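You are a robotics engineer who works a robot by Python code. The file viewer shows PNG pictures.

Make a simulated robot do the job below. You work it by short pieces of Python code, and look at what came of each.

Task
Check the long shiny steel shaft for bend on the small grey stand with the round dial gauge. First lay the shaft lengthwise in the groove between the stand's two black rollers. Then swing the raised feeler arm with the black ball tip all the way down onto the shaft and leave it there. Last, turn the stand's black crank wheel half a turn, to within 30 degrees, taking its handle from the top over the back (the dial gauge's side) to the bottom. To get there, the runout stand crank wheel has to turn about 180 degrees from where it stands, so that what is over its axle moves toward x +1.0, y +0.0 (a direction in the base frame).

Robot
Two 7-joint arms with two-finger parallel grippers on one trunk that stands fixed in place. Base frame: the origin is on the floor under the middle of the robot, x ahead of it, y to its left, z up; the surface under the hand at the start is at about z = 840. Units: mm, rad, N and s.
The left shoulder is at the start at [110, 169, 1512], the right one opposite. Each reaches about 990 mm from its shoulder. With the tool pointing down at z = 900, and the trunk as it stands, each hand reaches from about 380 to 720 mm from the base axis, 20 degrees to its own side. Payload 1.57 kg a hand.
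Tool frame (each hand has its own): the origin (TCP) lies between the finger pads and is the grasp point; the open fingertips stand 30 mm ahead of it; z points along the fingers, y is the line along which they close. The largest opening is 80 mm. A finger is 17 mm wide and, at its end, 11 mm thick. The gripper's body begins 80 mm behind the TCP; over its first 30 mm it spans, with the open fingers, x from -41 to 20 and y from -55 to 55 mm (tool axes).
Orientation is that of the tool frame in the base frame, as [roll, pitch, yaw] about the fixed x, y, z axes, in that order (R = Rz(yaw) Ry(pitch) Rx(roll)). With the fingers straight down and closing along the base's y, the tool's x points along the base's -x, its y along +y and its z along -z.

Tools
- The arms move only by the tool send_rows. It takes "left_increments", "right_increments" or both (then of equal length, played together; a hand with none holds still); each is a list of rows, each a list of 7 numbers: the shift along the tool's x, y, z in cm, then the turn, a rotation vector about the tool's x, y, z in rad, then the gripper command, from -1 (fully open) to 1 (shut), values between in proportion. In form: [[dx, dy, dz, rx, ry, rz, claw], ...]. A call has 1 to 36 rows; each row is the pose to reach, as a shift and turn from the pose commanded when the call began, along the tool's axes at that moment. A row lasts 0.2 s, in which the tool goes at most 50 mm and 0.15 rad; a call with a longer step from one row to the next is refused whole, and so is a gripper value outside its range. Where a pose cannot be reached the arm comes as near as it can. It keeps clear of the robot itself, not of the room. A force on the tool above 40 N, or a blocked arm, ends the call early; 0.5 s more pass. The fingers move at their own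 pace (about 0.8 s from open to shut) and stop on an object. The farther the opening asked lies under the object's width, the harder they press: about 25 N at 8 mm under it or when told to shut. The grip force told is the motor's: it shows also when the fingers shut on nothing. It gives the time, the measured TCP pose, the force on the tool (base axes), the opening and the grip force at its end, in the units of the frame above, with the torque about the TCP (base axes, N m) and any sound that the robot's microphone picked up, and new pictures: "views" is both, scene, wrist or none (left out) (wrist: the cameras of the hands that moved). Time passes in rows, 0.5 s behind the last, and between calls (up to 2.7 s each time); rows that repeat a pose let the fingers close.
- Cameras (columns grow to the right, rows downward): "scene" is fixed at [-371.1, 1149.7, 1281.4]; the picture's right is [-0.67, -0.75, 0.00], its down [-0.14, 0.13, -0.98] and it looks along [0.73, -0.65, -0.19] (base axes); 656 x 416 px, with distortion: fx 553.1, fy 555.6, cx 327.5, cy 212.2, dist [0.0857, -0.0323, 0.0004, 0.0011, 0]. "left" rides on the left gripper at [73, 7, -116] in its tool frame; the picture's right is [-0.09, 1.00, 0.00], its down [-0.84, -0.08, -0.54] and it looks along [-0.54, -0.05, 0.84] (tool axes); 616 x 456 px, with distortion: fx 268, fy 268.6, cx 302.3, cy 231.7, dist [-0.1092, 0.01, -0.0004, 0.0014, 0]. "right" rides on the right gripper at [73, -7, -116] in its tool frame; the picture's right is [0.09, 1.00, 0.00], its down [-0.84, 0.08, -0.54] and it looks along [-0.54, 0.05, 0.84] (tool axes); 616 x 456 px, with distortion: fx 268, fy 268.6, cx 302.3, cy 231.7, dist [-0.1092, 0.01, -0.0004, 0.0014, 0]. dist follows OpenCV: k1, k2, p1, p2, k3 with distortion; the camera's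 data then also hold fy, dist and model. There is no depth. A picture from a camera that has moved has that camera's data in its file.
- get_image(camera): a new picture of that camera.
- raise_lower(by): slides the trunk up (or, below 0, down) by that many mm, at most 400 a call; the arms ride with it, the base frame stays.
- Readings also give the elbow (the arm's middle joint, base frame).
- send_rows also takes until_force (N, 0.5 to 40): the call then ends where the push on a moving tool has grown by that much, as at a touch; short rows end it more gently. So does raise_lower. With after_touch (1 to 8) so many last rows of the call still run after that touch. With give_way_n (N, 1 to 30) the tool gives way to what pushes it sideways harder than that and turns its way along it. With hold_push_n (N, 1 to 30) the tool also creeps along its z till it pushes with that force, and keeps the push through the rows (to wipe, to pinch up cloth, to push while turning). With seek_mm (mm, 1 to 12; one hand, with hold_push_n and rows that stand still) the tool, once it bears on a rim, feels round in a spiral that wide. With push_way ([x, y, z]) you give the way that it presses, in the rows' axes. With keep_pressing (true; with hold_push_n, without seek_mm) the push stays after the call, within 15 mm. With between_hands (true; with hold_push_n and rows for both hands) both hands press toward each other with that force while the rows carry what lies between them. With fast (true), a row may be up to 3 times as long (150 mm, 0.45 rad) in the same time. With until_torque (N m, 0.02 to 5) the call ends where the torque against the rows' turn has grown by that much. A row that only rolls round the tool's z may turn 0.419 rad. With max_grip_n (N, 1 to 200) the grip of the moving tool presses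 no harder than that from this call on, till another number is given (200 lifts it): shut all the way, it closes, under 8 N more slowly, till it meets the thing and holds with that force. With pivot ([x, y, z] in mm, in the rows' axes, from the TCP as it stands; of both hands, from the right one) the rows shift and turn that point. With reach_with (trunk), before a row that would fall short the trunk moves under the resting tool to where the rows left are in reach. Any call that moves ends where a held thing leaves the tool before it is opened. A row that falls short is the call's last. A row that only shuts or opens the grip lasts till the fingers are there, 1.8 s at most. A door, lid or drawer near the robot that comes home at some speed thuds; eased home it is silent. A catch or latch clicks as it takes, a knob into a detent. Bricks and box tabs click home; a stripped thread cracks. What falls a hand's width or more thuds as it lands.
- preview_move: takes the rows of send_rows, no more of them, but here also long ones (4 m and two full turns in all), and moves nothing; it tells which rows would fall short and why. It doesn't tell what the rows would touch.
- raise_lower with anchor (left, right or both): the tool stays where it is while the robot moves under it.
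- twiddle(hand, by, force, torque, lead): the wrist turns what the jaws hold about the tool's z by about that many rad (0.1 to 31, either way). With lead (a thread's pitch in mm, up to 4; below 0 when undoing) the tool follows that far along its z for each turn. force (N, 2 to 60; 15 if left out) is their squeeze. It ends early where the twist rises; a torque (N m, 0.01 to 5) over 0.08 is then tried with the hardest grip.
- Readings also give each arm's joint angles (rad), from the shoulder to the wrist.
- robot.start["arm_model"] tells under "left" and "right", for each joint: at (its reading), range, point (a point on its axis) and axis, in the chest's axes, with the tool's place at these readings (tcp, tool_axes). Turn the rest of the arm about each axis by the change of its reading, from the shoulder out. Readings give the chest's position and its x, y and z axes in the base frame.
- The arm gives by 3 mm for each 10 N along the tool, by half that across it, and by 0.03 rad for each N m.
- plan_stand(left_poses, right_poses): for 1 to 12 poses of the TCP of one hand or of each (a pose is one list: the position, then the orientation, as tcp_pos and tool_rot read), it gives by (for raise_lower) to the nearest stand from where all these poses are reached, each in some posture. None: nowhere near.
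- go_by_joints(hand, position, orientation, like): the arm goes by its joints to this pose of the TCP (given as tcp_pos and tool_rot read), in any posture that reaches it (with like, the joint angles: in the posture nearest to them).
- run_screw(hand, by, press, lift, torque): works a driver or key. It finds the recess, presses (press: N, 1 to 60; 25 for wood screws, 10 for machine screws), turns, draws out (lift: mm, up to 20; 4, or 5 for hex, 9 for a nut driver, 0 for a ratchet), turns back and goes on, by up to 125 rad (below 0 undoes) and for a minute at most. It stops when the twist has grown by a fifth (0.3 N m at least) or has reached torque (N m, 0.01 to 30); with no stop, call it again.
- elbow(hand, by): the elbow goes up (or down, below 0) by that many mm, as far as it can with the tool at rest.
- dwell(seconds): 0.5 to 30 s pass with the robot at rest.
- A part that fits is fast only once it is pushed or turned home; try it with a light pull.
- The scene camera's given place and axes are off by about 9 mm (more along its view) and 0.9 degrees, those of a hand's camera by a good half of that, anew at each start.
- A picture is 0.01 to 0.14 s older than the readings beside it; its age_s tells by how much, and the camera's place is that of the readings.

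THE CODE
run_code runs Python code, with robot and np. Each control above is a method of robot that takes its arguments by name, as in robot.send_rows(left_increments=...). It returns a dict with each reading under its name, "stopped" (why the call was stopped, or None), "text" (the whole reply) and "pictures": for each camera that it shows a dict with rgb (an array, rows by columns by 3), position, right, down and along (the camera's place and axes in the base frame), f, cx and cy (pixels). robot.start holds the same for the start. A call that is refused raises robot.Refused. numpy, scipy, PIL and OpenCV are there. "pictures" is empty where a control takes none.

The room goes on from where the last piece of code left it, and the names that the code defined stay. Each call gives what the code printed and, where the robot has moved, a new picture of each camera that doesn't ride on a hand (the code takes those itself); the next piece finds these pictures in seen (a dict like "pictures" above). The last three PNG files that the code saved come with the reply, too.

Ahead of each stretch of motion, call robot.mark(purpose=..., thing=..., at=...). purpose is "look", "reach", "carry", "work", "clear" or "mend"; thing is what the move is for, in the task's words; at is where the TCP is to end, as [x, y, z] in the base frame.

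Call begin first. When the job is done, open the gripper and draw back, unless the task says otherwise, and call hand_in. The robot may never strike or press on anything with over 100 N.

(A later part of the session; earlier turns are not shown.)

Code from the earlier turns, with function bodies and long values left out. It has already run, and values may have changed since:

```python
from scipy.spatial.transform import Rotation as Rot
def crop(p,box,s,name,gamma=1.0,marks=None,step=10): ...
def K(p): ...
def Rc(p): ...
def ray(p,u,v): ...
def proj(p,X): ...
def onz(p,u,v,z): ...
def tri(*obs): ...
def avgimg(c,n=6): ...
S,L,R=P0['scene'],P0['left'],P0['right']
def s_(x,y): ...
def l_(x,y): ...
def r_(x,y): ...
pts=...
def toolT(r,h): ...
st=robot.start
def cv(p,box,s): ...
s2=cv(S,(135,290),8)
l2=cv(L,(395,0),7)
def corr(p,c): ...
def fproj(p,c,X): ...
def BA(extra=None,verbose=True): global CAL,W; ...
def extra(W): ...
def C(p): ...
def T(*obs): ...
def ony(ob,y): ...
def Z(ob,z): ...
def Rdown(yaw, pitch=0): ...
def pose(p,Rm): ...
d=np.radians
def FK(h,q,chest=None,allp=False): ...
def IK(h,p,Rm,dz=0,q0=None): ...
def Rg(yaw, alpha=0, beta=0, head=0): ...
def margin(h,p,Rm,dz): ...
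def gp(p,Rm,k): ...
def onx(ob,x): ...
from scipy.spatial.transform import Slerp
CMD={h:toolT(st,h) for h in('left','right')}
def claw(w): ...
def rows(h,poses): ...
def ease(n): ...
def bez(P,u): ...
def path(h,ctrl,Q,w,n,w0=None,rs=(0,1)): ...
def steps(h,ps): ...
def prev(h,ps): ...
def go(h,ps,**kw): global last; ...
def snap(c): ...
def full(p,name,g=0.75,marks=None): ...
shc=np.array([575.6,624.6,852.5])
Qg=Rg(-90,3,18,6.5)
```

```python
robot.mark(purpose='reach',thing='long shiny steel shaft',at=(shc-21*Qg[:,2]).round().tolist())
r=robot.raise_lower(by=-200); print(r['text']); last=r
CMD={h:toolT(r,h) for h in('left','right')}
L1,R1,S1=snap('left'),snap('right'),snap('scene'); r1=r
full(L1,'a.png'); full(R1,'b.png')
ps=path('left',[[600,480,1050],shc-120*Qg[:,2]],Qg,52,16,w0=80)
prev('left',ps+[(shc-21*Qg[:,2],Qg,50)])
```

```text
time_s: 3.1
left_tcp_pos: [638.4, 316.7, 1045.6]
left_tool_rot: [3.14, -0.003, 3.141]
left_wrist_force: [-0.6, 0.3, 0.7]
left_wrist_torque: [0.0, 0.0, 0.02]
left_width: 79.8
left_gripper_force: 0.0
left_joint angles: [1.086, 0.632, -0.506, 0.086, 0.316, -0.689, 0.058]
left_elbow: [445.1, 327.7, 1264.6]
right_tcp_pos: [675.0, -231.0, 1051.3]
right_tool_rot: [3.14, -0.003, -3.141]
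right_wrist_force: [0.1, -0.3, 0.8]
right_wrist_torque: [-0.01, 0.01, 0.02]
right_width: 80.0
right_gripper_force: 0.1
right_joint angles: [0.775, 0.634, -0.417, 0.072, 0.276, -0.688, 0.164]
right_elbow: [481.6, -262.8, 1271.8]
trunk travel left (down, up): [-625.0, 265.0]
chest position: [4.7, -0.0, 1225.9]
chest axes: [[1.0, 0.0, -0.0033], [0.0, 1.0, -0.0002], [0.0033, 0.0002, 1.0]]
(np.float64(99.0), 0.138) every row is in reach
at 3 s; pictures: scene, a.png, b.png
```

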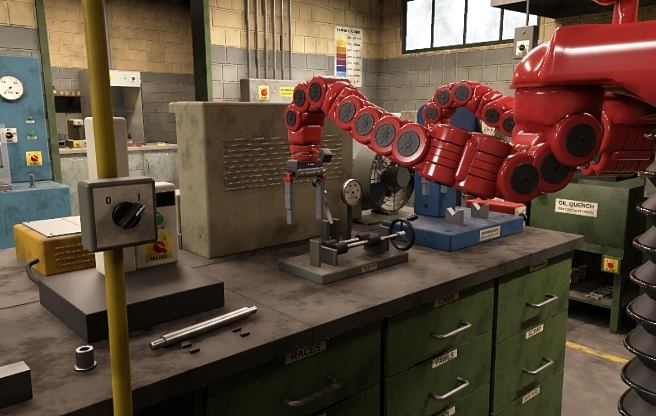

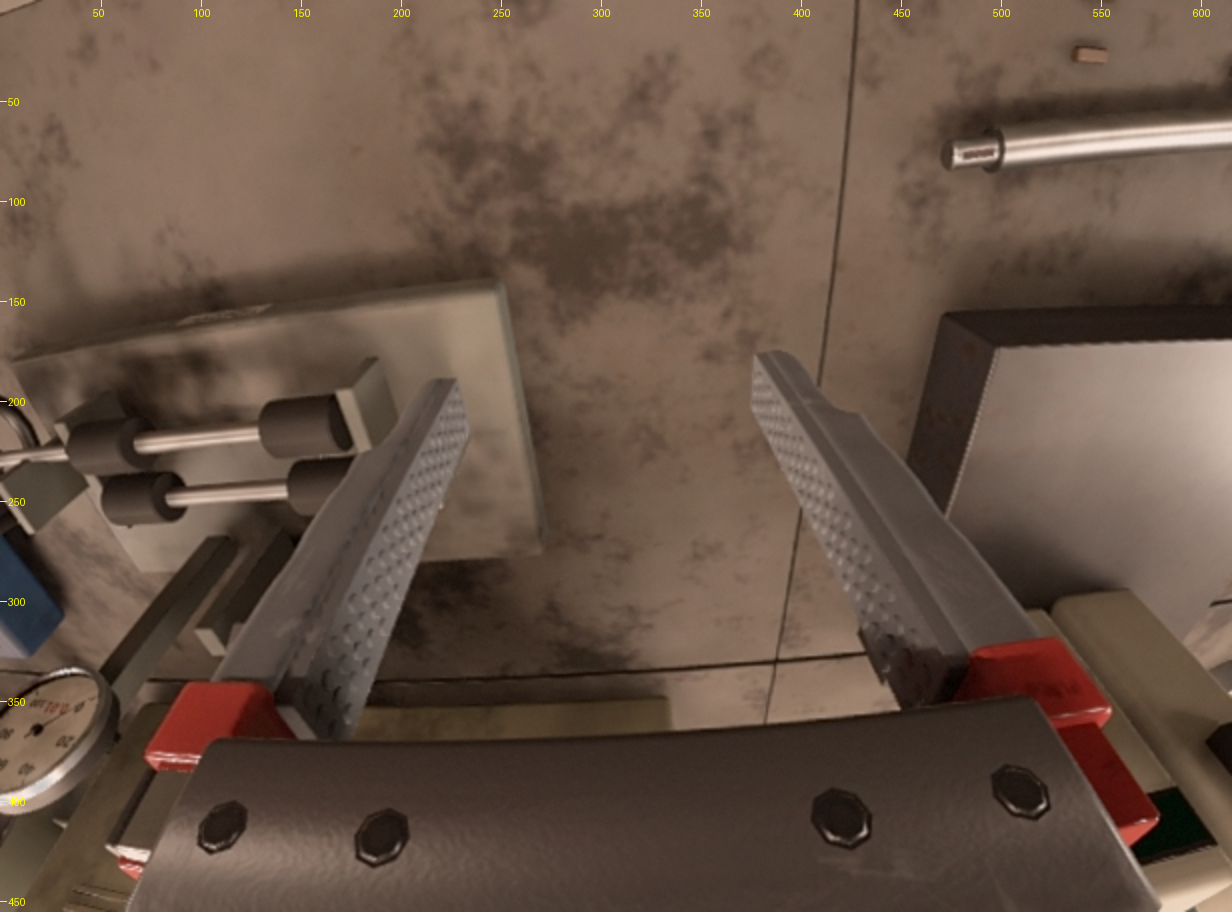

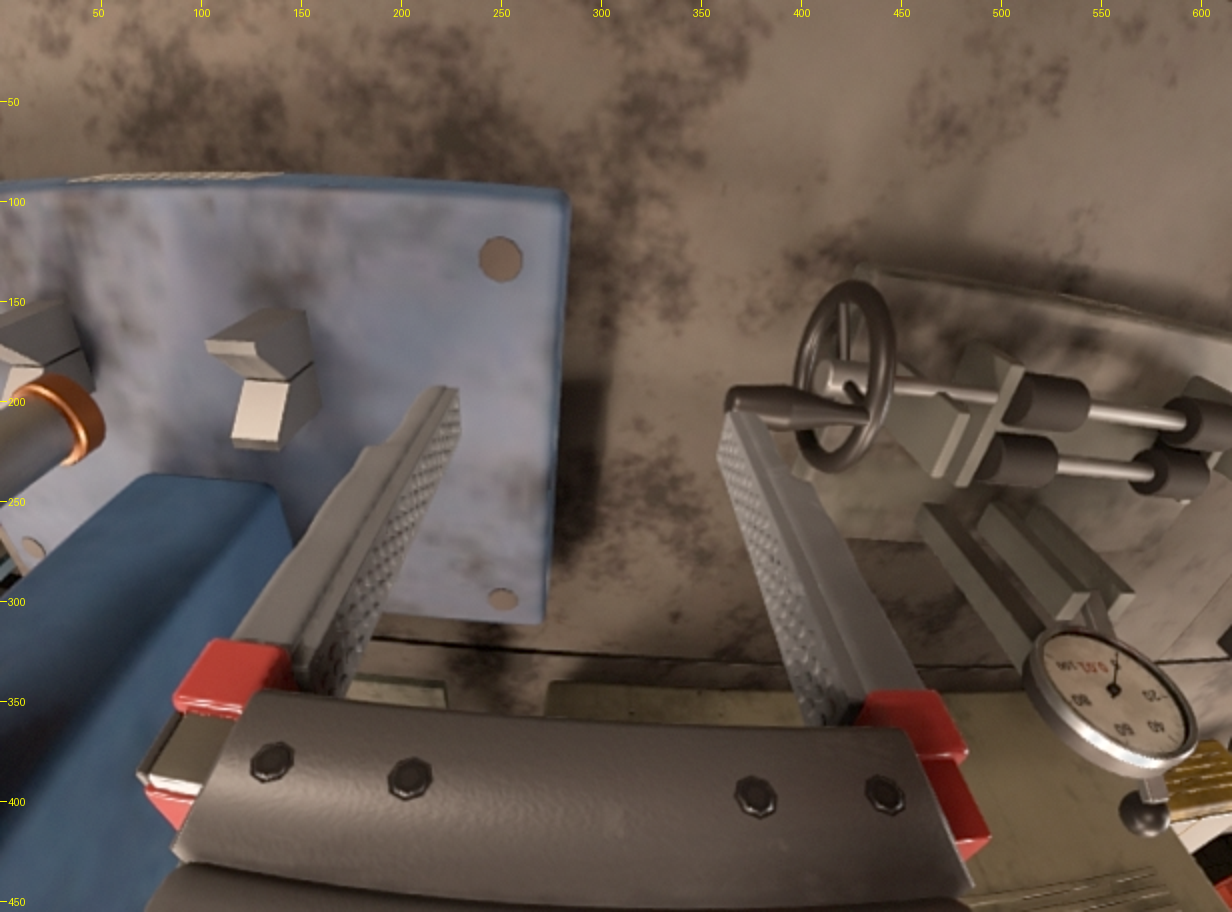

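```python
print(steps('left',ps))
r2=go('left',ps)
L2,S2=snap('left'),snap('scene')
allW=np.array(list(W.values()))
def vis(p): 
    q=C(p); c=(allW-q['position'])@Rc(q).T; ok=(c[:,2]>0)&(np.hypot(c[:,0],c[:,1])/c[:,2]<1.9); return proj(q,allW[ok])
full(L2,'a.png',marks=vis(L2)); crop(L1,(0,120,290,420),4,'b.png',0.7,vis(L1)); crop(R1,(350,120,616,430),4,'c.png',0.7,vis(R1))
```

```text
(np.float64(27.2), 0.138)
time_s: 7.4
left_tcp_pos: [572.9, 585.0, 966.6]
left_tool_rot: [3.086, -0.311, 1.703]
left_wrist_force: [-0.6, 1.2, 0.0]
left_wrist_torque: [0.02, 0.01, 0.05]
left_width: 52.1
left_gripper_force: 0.0
left_joint angles: [1.389, 0.581, -0.511, 0.04, -0.145, -0.564, -1.838]
left_elbow: [388.7, 429.4, 1203.9]
right_tcp_pos: [673.7, -231.3, 1051.8]
right_tool_rot: [-3.141, -0.003, -3.141]
right_wrist_force: [-0.3, 0.6, -0.3]
right_wrist_torque: [-0.02, 0.0, 0.0]
right_width: 80.0
right_gripper_force: 0.2
right_joint angles: [0.766, 0.635, -0.412, 0.07, 0.279, -0.689, 0.164]
right_elbow: [480.6, -262.3, 1270.7]
left joints allow a turn about the tool's z of: [1.047, -5.061]
trunk travel left (down, up): [-625.0, 265.0]
chest position: [3.8, 1.6, 1222.9]
chest axes: [[1.0, 0.0, -0.003], [0.0, 1.0, -0.0007], [0.003, 0.0007, 1.0]]
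err [-1.  -2.1  0.1] [-0.15 -0.05  0.09]
at 7 s; pictures: scene, a.png, b.png, c.png
```

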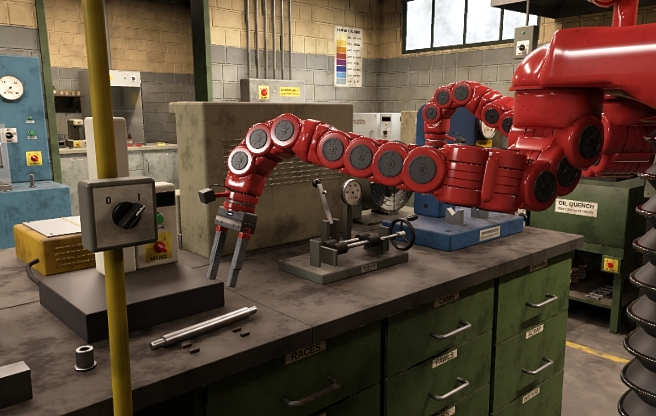

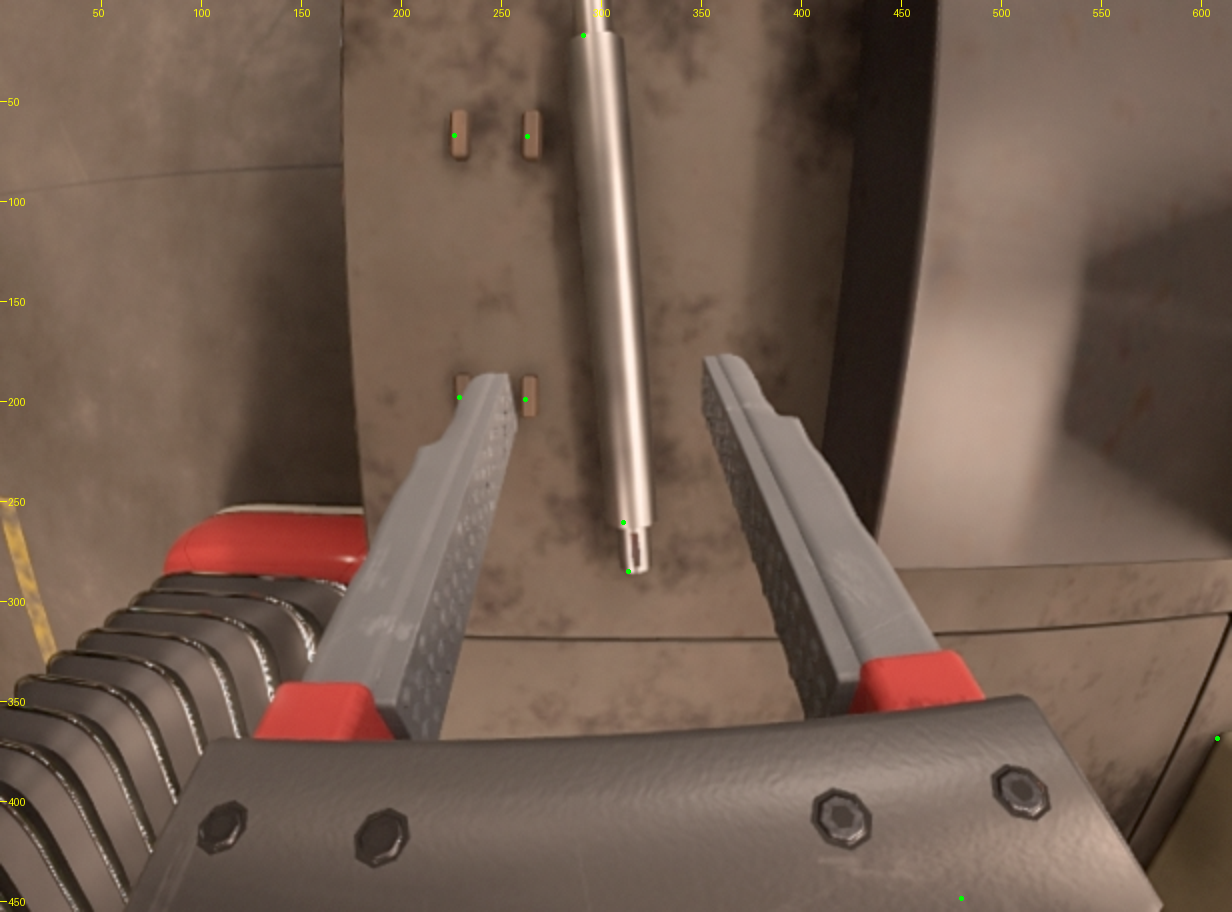

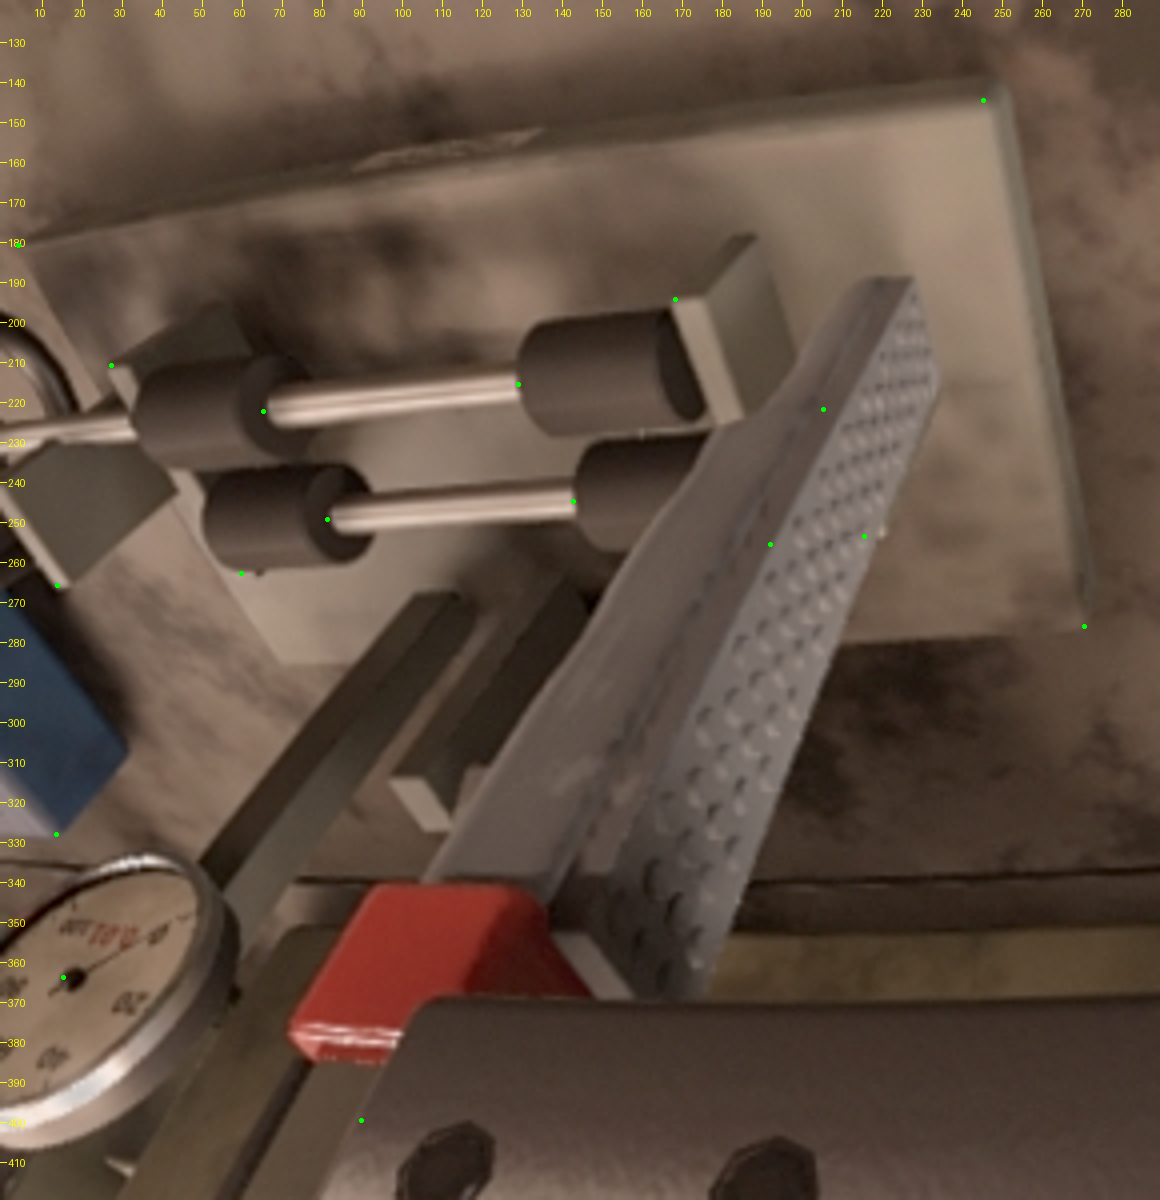

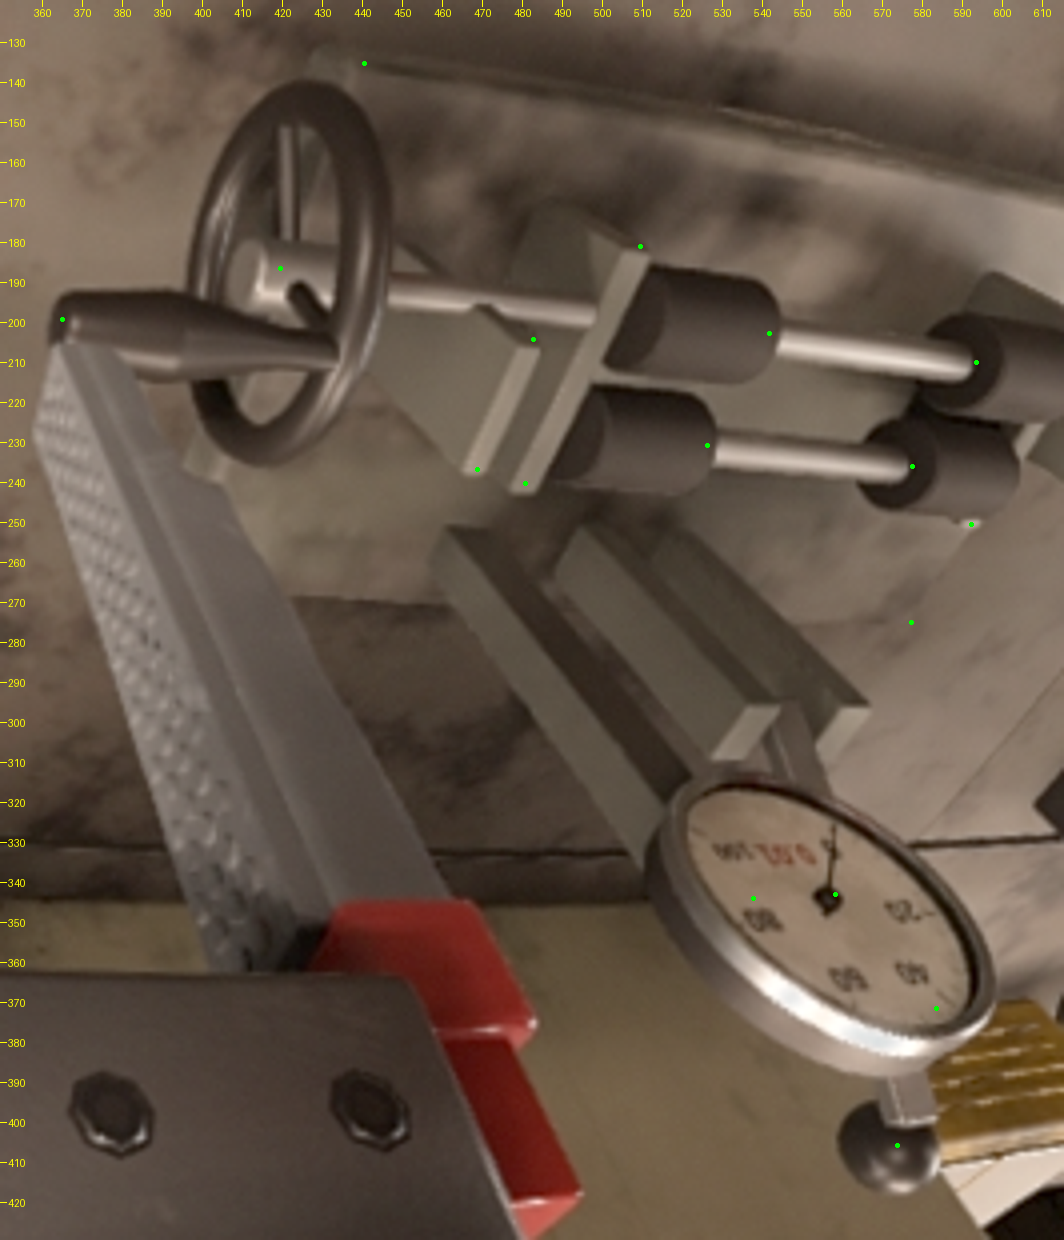

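```python
a1=cv(L1,(0,120),4); b1=cv(R1,(350,120),4); f2=cv(L2,(0,0),2); f1=cv(L1,(0,0),2); g1=cv(R1,(0,0),2)
pts['dial']+=[a1(73,979),b1(828,899)]
pts['ball']+=[b1(889,1145)]
pts['stopR back top']+=[a1(63,586),b1(473,472)]
pts['stopR front top']+=[b1(530,346)]
pts['plateR back top']+=[b1(522,492)]
pts['plateR front top']+=[b1(637,252),a1(119,366)]
pts['plateL front top']+=[a1(686,298)]
pts['plateL back top']+=[b1(971,526)]
pts['hub']+=[b1(290,272)]
pts['handle end']+=[b1(63,330)]
pts['blue screw']+=[g1(503,599)]
pts['key1']+=[f2(530,397),f1(1093,55)]
pts['key3']+=[f2(532,135)]
pts['key4']+=[f2(459,134)]
pts['cheekR']=[s_(527,433),l_(748,645),a1(422,804),b1(745,732)]
crop(L2,(260,0,350,60),10,'a.png',0.6); crop(L2,(280,235,360,300),10,'b.png',0.6); crop(L1,(460,40,540,100),10,'c.png',0.6)
for k in ['shaft endL','shaft endR','shaft shL','shaft shR']: SH=globals().setdefault('SH',{}); SH[k]=pts.pop(k)
def extra(W):
    o=[]
    for g,sg in ((['base front left','base back left','base front right'],1.0),(['stopL front top','stopL back top','stopR back top','stopR front top'],.7),
      (['frontrollerL inner','frontrollerR inner','backrollerL inner','backrollerR inner'],2),(['plateL front top','plateL back top','plateR front top','plateR back top'],.7),
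      (['key1','key2','key3','key4'],.5)):
        z=np.array([W[k][2] for k in g]); o+=list((z-z.mean())/sg)
    o.append((W['box FL'][2]-(W['key1'][2]-5))/3)
    return o
BA(extra,True)
```

```text
known left [0.4 0.1]
known left [1.2 1.4]
known left [ 0.6 -0.4]
known left [-0.5 -0.2]
known right [ 0.4 -0.5]
known right [0.9 0.3]
known right [-0.4 -1. ]
known right [-0.   0.5]
known scene [0.2 0. ]
known scene [-0.1 -0.3]
known scene [ 0.7 -0.3]
known scene [ 0.6 -0.4]
screw [-0.  -0.7]
screw [-0.2  0.5]
screw [-0.3 -0.8]
screw [0.2 0.2]
screw [-0.2  0.1]
screw [-0.   0.3]
screw [0.2 0.5]
screw [-0.4  0. ]
base front left [645.5 259.3 865.6] [[-0.3, 0.2], [-0.7, 0.3], [0.9, -0.1]]
base back left [828.4 259.2 867.4] [[0.1, -0.1], [1.0, -0.2], [-1.3, -0.3]]
base front right [645.8 -73.8 866. ] [[-0.1, -0.4], [0.0, -0.1]]
dial [ 778.4   21.2 1037.5] [[0.2, 0.6], [0.3, -0.0], [-0.2, 0.6], [-0.3, 0.0], [0.2, -0.1]]
ball [ 861.4   92.2 1062.4] [[0.1, 0.6], [-0.3, 0.1], [0.3, 0.1]]
tip [ 823.3   91.  1043.6] [[-0.0, -0.0], [-0.0, -0.0]]
stopL front top [694.5 224.3 936.6] [[0.3, 0.4], [-0.2, 0.2], [0.4, 0.3]]
stopL back top [731.3 224.5 937. ] [[0.2, 0.5], [0.1, 0.0], [-0.1, 0.1]]
stopR back top [731.5 -43.5 936.5] [[0.2, 0.2], [0.1, 0.1], [-0.1, -0.3], [-0.1, 0.3], [0.1, 0.1]]
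stopR front top [693.5 -44.6 936.9] [[0.0, 0.3], [-0.1, 0.2], [0.0, -0.1]]
handle end [ 692.6 -170.1  956.7] [[0.3, -0.7], [0.3, 0.6], [0.3, 0.2], [-0.1, -0.4]]
hub [ 691.7 -100.2  910.1] [[-0.1, 0.4], [-0.5, -0.5], [1.9, 0.4], [-0.6, 0.1]]
frontrollerL inner [691.7 132.7 914.5] [[-1.5, -1.2], [0.0, -0.8], [-0.6, -0.0]]
frontrollerR inner [692.1  48.5 914.5] [[-0.7, -1.0], [0.2, -0.5], [-0.4, -0.1]]
backrollerL inner [729.4 132.7 914.7] [[-0.0, -0.3], [-0.1, 0.3]]
backrollerR inner [729.6  48.5 914.3] [[-0.1, -0.6], [0.3, 0.2], [-0.2, -0.5]]
plateL front top [674.1 183.6 909.3] [[0.1, 1.1], [0.5, -0.3], [0.5, -0.0], [-0.6, 0.6]]
plateL back top [751.2 184.  910.2] [[0.6, -0.5], [-0.2, -0.4], [-0.4, 0.2]]
plateR front top [674.2  -2.3 909.1] [[0.1, -0.2], [0.1, 0.2], [0.1, -0.2], [-0.3, 0.5]]
plateR back top [751.6  -2.8 909.7] [[0.1, 1.2], [0.3, -0.0], [-0.1, -0.7]]
key1 [543.  579.7 845.4] [[-0.1, -0.3], [0.6, -0.1], [-0.1, -0.1], [-0.6, 0.0]]
key2 [513.  579.2 845.2] [[-0.0, -0.2], [0.0, -0.0]]
key3 [543.2 689.2 845.3] [[0.4, 0.1], [0.2, 0.2], [-0.0, -0.0]]
key4 [512.7 689.3 845.3] [[0.0, -0.0], [-0.0, 0.1], [-0.0, -0.0]]
blue screw [ 881.7 -279.5  899.4] [[-0.1, 0.1], [0.1, 0.3], [0.0, -0.3]]
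blue corner [ 908.7 -251.   894.6] [[-0.0, -0.4], [-0.0, 0.4]]
box FL [1050.2  345.5  843.1] [[-0.4, -0.3], [-0.6, 0.1]]
cheekR [799.9  71.4 961.1] [[-0.1, 0.6], [0.3, 0.2], [-0.4, 0.1], [0.0, -0.0]]
scene [-0.15 -0.05 -0.23] [ 2.1 -2.3 -0.7]
left [ 0.37 -0.66  0.1 ] [-1.   0.9 14. ]
right [-0.53 -0.01  0.14] [ 4.3 -3.8 -0.4]
[ 18.38877738 -87.15909973  33.75114468  18.50597563]
at 7 s; pictures: a.png, b.png, c.png
```

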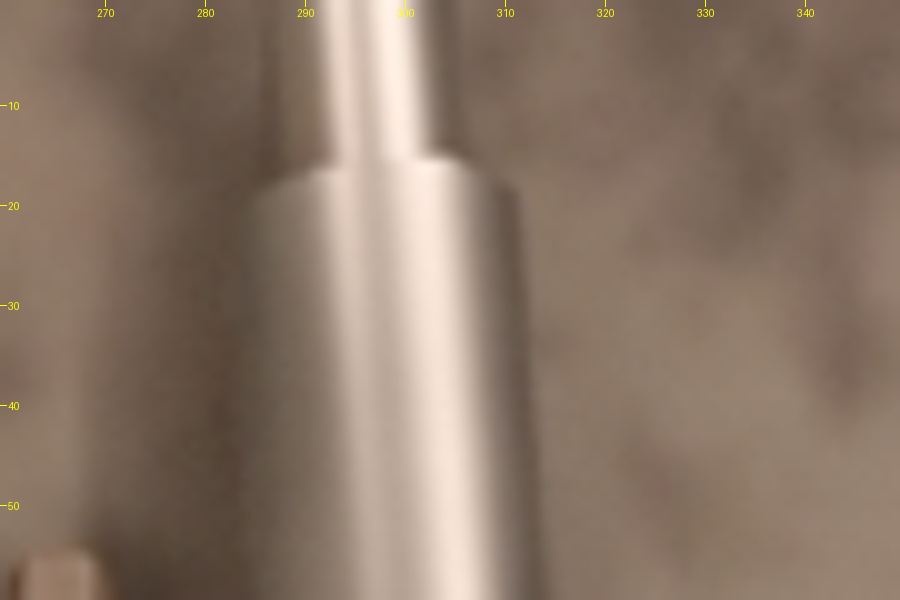

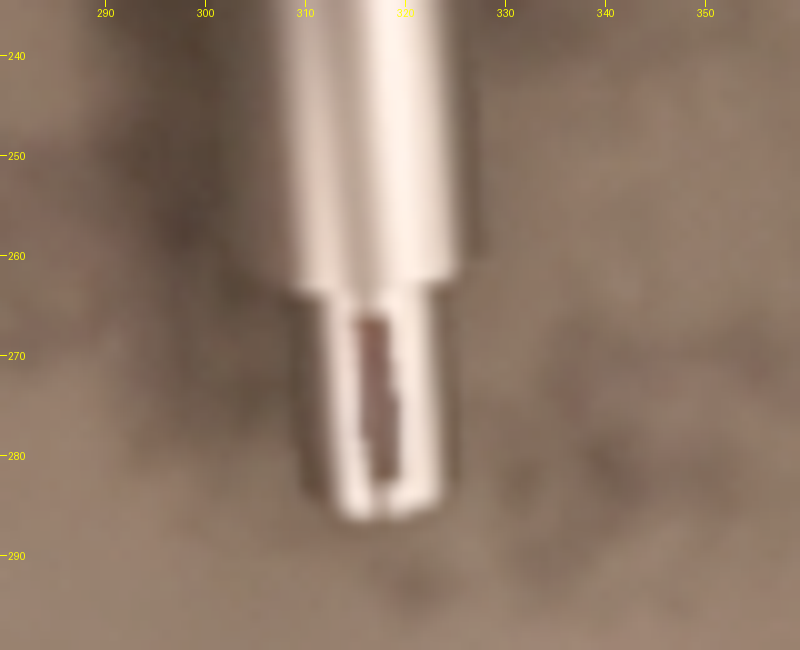

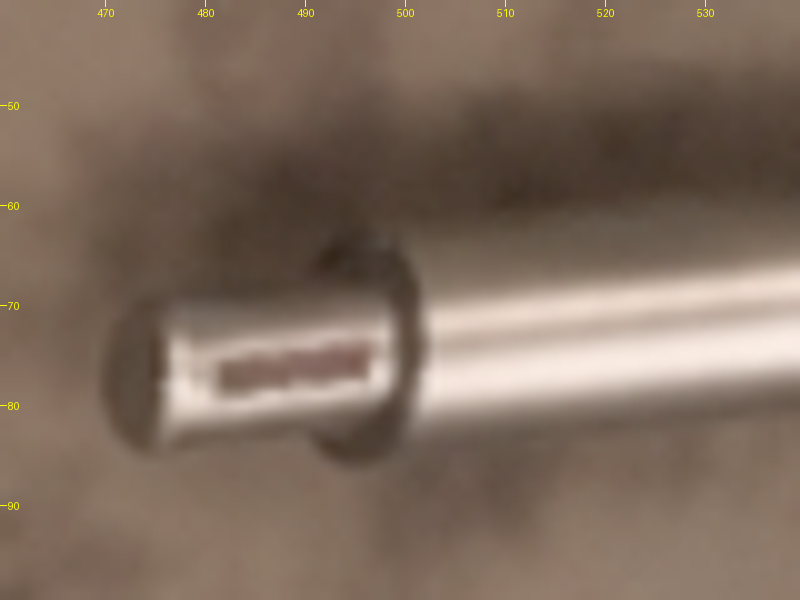

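```python
eR=T((L1,473,76.8),(L2,317.3,283.2),s2(964,152)); print('endR',eR)
sR=T((L1,495.3,74.2),(L2,316,260.6),s2(903,176)); print('shR',sR)
sL=T((L2,297.6,19.8),s2(230,418),l2(979,378)); print('shL',sL)
eL=T(s2(134,450),l2(1056,372)); print('endL',eL)
print(np.linalg.norm(eL[0]-eR[0]),np.linalg.norm(sL[0]-sR[0]),(sL[0]+sR[0])/2,(eL[0]+eR[0])/2,np.degrees(np.arctan2(*(sL[0]-sR[0])[:2]*[-1,1])))
for z in (852,854):
    print(Z((L2,283.7,20.5),z),Z((L2,311.6,19),z),Z((L2,304,261),z),Z((L2,328,260),z))
print(np.linalg.norm(Z((L1,495.3,62.3),853)-Z((L1,495.3,86),853)))
print('seam',T((L2,233,318),(S,312,327)), 'granite base',T((S,223.8,305.5),f1(942,315)))
```

```text
endR (array([593.6, 499.7, 852.6]), [array([-0. ,  0.1]), array([-0.3,  0.3]), array([-0.1,  0.1])])
shR (array([590.6, 523. , 853.2]), [array([-1. , -0.3]), array([-0.9,  0.5]), array([-0.7, -0.2])])
shL (array([567.2, 724.5, 854. ]), [array([-1.7, -1.3]), array([-0.7, -0.5]), array([-1.4,  0.2])])
endL (array([563.7, 748.7, 854.2]), [array([-0.3, -0.2]), array([-0.4, -0.3])])
250.7938795106452 202.8557369166571 [578.9  623.75 853.6 ] [578.65 624.2  853.4 ] 6.624032634517505
[557.6 723.6 852. ] [579.7 725.7 852. ] [580.3 522.4 852. ] [602.8 523.8 852. ]
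[557.6 722.7 854. ] [579.6 724.7 854. ] [580.2 523.2 854. ] [602.5 524.5 854. ]
23.71181140275879
seam (array([497.8, 425.3, 813.4]), [array([-2.5,  6.1]), array([-2.7,  2.3])]) granite base (array([684.6, 522.5, 840.7]), [array([0.1, 0. ]), array([ 0., -0.])])
at 7 s; pictures: none, as the robot has not moved
```

```python
shc=np.array([579.9,624.0,852.3]); Qg=Rg(-90,1.5,17,6.6)
tg=shc-22.5*Qg[:,2]+[0.7,1.3,0]
ps=path('left',[tg-50*Qg[:,2],tg],Qg,44,8,w0=52)
txt=robot.preview_move(left_increments=rows('left',ps))['text']; print(txt,tg)
if 'every row' in txt:
    robot.mark(purpose='reach',thing='long shiny steel shaft',at=tg.round().tolist())
    r3=go('left',ps); L3=snap('left'); S3=snap('scene')
    t,Rm=toolT(r3,'left'); print('shaft in tool',Rm.T@(shc-t))
    full(L3,'a.png',marks=proj(C(L3),np.array([shc,eR[0],sR[0]]))); crop(S3,(135,250,275,365),7,'b.png',0.7)
```

```text
every row is in reach [580.79658545 618.70049515 873.80948372]
time_s: 9.3
left_tcp_pos: [578.0, 617.4, 872.5]
left_tool_rot: [3.117, -0.295, 1.692]
left_wrist_force: [0.2, 0.0, -1.5]
left_wrist_torque: [0.01, -0.02, 0.01]
left_width: 45.1
left_gripper_force: 0.1
left_joint angles: [1.089, 0.534, -0.291, -0.014, -0.248, -0.468, -1.93]
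left_elbow: [412.9, 443.5, 1156.3]
right_tcp_pos: [673.8, -231.0, 1051.9]
right_tool_rot: [-3.141, -0.003, -3.141]
right_wrist_force: [-0.1, -0.4, -0.2]
right_wrist_torque: [0.02, 0.02, 0.0]
right_width: 80.0
right_gripper_force: 0.0
right_joint angles: [0.777, 0.627, -0.419, 0.077, 0.262, -0.689, 0.166]
right_elbow: [480.6, -262.3, 1270.7]
left joints allow a turn about the tool's z of: [1.047, -5.236]
trunk travel left (down, up): [-625.0, 265.0]
chest position: [5.1, 0.5, 1229.4]
chest axes: [[1.0, 0.0001, -0.0032], [-0.0001, 1.0, -0.0008], [0.0032, 0.0008, 1.0]]
err [-2.8 -1.3 -1.3] [-0.11  0.14 -0.07]
shaft in tool [ 0.17582199  2.1627754  21.22502036]
at 9 s; pictures: scene, a.png, b.png
```

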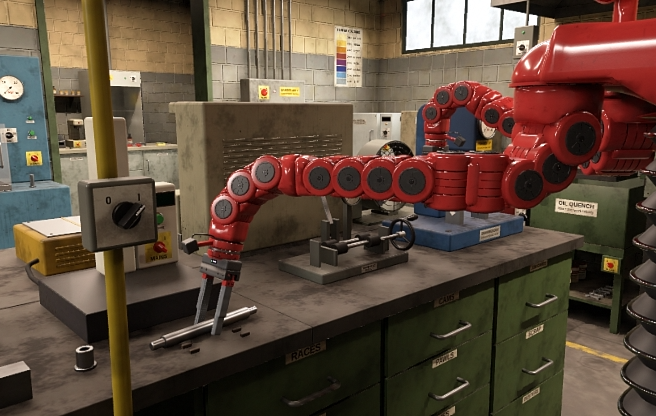

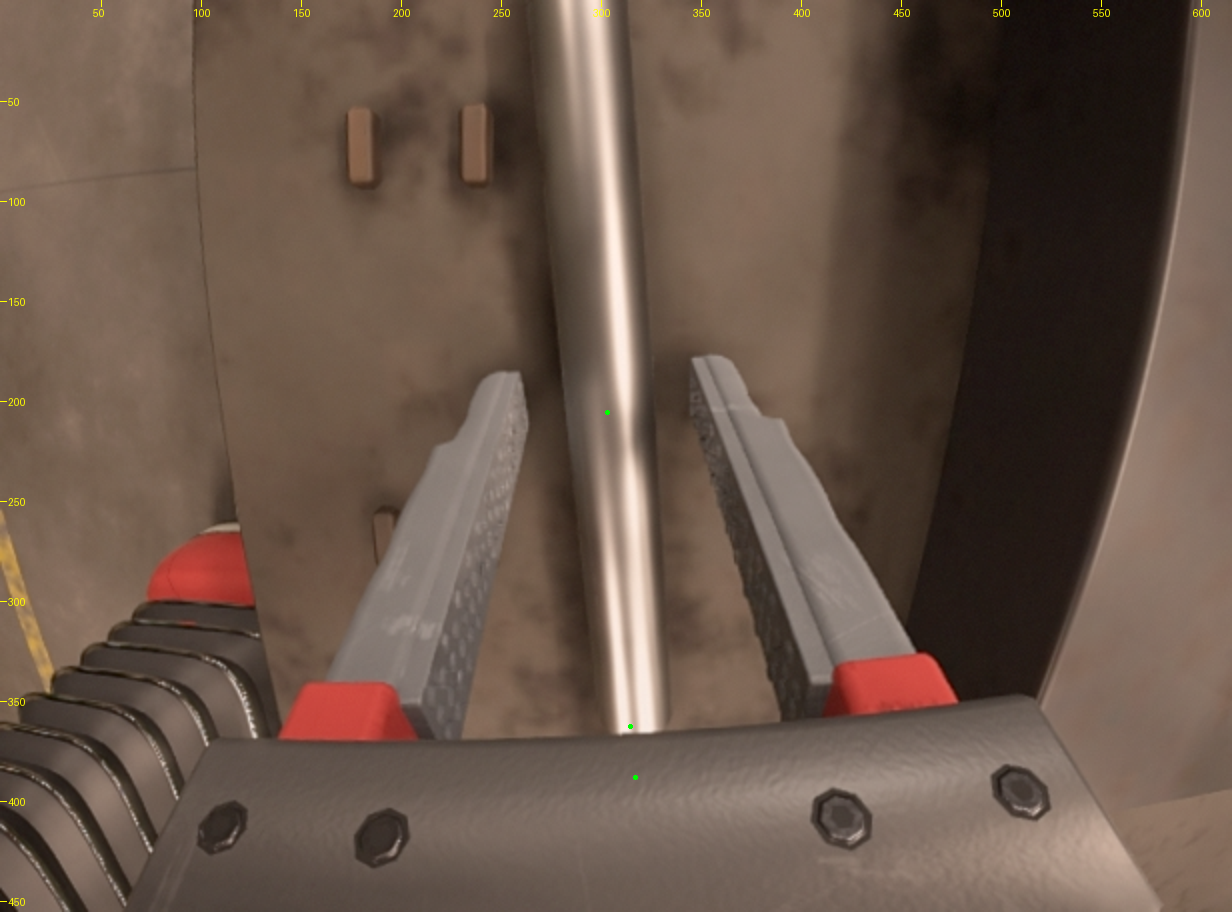

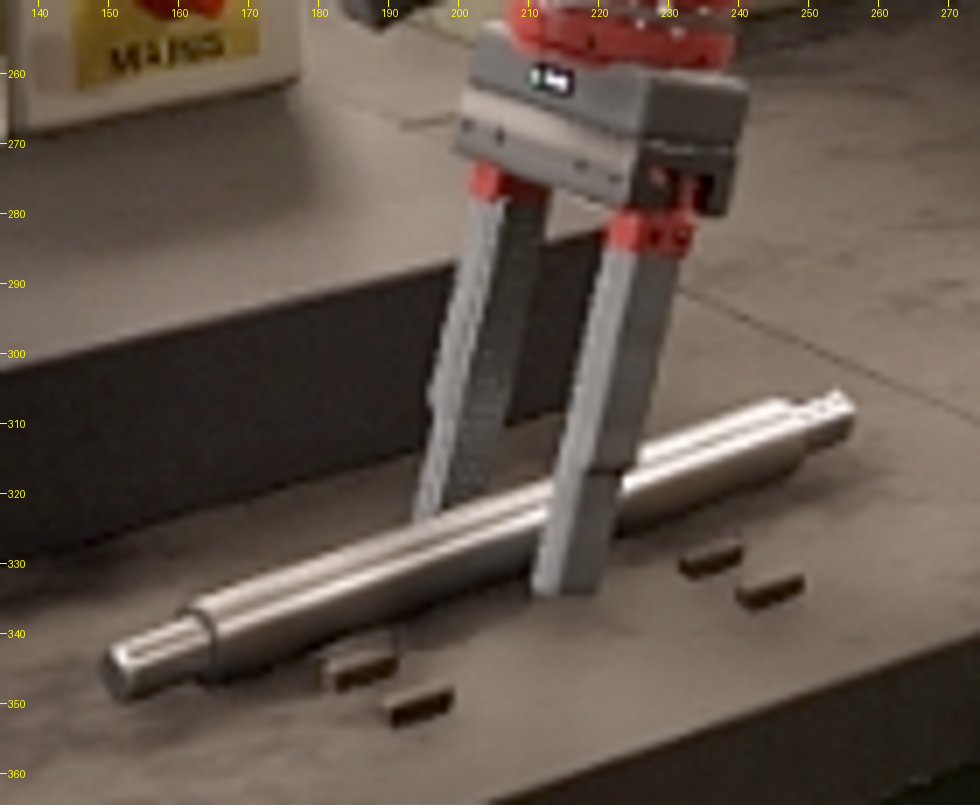

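```python
r4=go('left',[(CMD['left'][0],Qg,0)])
L4=snap('left'); full(L4,'a.png')
t4,R4=toolT(r4,'left')
sh_t=R4.T@(shc-t4); sh_t[1]=0; print(sh_t)
groove=np.array([711.0,90.5,934.0]); Qp=Rg(-90,6,17,0)
tp=groove-Qp@sh_t
t0=CMD['left'][0]
ps=path('left',[t0+[0,-5,130],t0+[20,-150,170],tp+[-30,120,130],tp+[-5,0,110],tp+[0,0,35]],Qp,0,26,rs=(0.1,0.85))
for p,Q,w in ps[::2]: print(p.round(),(p+Q@sh_t).round())
prev('left',ps+[(tp,Qp,0)])
```

```text
time_s: 10.1
left_tcp_pos: [579.0, 618.3, 871.6]
left_tool_rot: [3.119, -0.295, 1.695]
left_wrist_force: [1.8, 0.5, -0.4]
left_mean force: [0.46, 0.23, -0.2]
left_wrist_torque: [0.0, -0.07, 0.01]
left_width: 23.2
left_gripper_force: 25.3
left_joint angles: [1.079, 0.534, -0.284, -0.014, -0.25, -0.469, -1.934]
left_elbow: [416.4, 444.1, 1156.8]
right_tcp_pos: [673.9, -230.9, 1051.7]
right_tool_rot: [-3.141, -0.003, -3.141]
right_wrist_force: [0.8, 0.4, -0.9]
right_mean force: [0.37, 0.03, 0.24]
right_wrist_torque: [0.01, -0.02, -0.02]
right_width: 80.0
right_gripper_force: 0.1
right_joint angles: [0.775, 0.627, -0.419, 0.077, 0.262, -0.689, 0.166]
right_elbow: [480.6, -262.3, 1270.7]
left joints allow a turn about the tool's z of: [1.047, -5.236]
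trunk travel left (down, up): [-625.0, 265.0]
chest position: [5.3, 0.5, 1229.4]
chest axes: [[1.0, -0.0001, -0.0034], [0.0001, 1.0, -0.0008], [0.0034, 0.0008, 1.0]]
err [-1.8 -0.4 -2.2] [-0.12  0.25  0.14]
[-0.30619903  0.         20.10931923]
[581. 619. 877.] [581. 624. 857.]
[581. 616. 897.] [581. 621. 877.]
[583. 603. 929.] [583. 609. 910.]
[589. 572. 965.] [589. 578. 946.]
[ 600.  515. 1000.] [601. 521. 980.]
[ 618.  435. 1027.] [ 619.  441. 1008.]
[ 641.  342. 1046.] [ 642.  347. 1027.]
[ 664.  250. 1054.] [ 665.  255. 1034.]
[ 684.  174. 1050.] [ 685.  180. 1031.]
[ 697.  123. 1038.] [ 699.  129. 1018.]
[ 704.   96. 1019.] [ 706.  102. 1000.]
[ 708.   87. 1001.] [710.  92. 982.]
[709.  85. 990.] [711.  91. 971.]
(np.float64(49.7), 0.011) every row is in reach
at 10 s; pictures: scene, a.png
```

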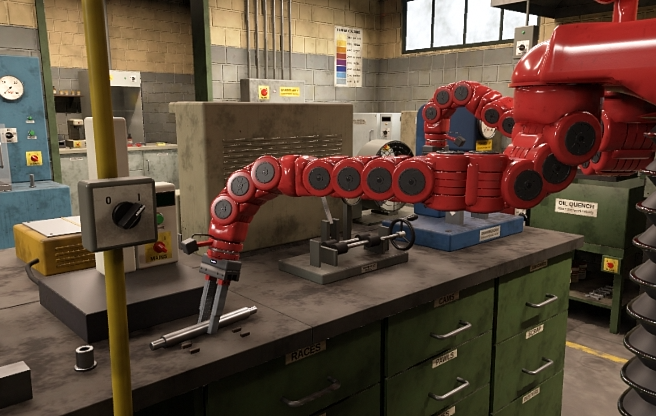

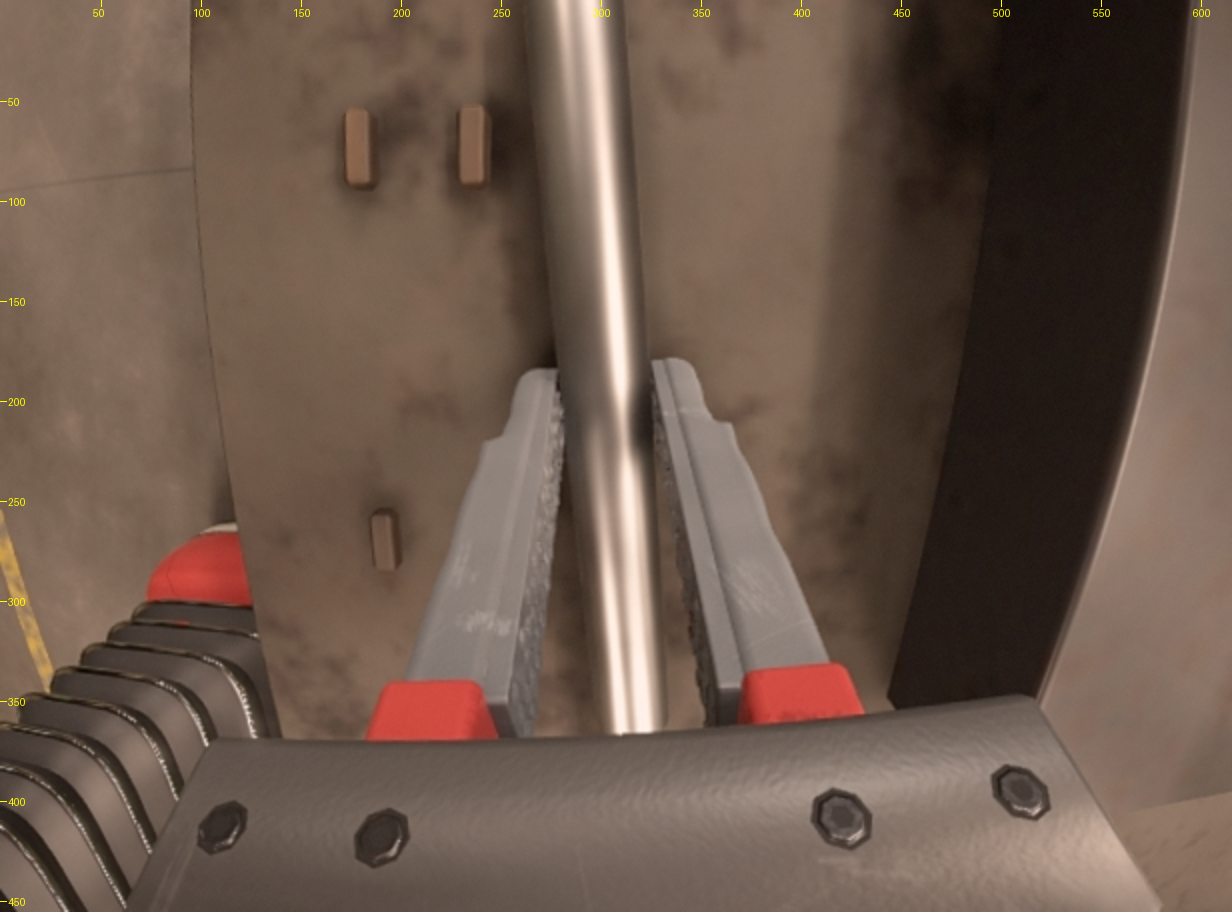

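```python
ps=path('left',[t0+[0,-5,130],t0+[20,-150,170],tp+[-30,120,130],tp+[-5,0,110],tp+[0,0,35]],Qp,0,29,rs=(0.1,0.85))
robot.mark(purpose='carry',thing='long shiny steel shaft',at=tp.round().tolist())
r5=go('left',ps)
L5,R5,S5=snap('left'),snap('right'),snap('scene')
t,Rm=toolT(r5,'left'); ax_t=R4.T@np.array([-np.sin(d(6.6)),np.cos(d(6.6)),0]); ax_t[1]=0
sp=np.array([t+Rm@(sh_t+k*ax_t) for k in(-125,-101,0,101,125)]); print(sp.round(1))
allW=np.vstack([sp]+[W[k] for k in W if k.startswith(('stop','front','back','dial','plate','ball'))])
full(L5,'a.png',marks=vis(L5)); crop(R5,(400,150,616,300),6,'b.png',0.7,vis(R5)); crop(S5,(270,165,430,295),8,'c.png',0.7,vis(S5))
```

```text
time_s: 17.0
left_tcp_pos: [707.8, 84.9, 988.4]
left_tool_rot: [3.029, -0.294, 1.602]
left_wrist_force: [-0.5, -0.1, -6.8]
left_wrist_torque: [-0.03, -0.01, -0.01]
left_width: 23.2
left_gripper_force: 24.5
left_joint angles: [0.291, 0.604, -0.391, 0.024, -0.152, -0.627, -1.126]
left_elbow: [500.0, 97.0, 1228.6]
right_tcp_pos: [674.9, -232.4, 1049.5]
right_tool_rot: [3.14, -0.003, -3.141]
right_wrist_force: [-0.8, -0.1, -0.2]
right_wrist_torque: [0.02, 0.03, 0.03]
right_width: 80.0
right_gripper_force: 0.2
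right_joint angles: [0.771, 0.632, -0.414, 0.077, 0.272, -0.693, 0.166]
right_elbow: [483.0, -263.4, 1267.8]
left joints allow a turn about the tool's z of: [1.745, -4.189]
trunk travel left (down, up): [-625.0, 265.0]
chest position: [5.1, -1.2, 1224.2]
chest axes: [[1.0, 0.0, -0.0043], [0.0, 1.0, 0.0004], [0.0043, -0.0004, 1.0]]
err [-1.2 -0.   0.2] [-0.05 -0.17 -0.09]
[[709.7 -34.5 969.1]
 [709.7 -10.5 969.1]
 [709.9  90.5 969.2]
 [710.  191.5 969.3]
 [710.1 215.5 969.3]]
at 17 s; pictures: scene, a.png, b.png, c.png
```

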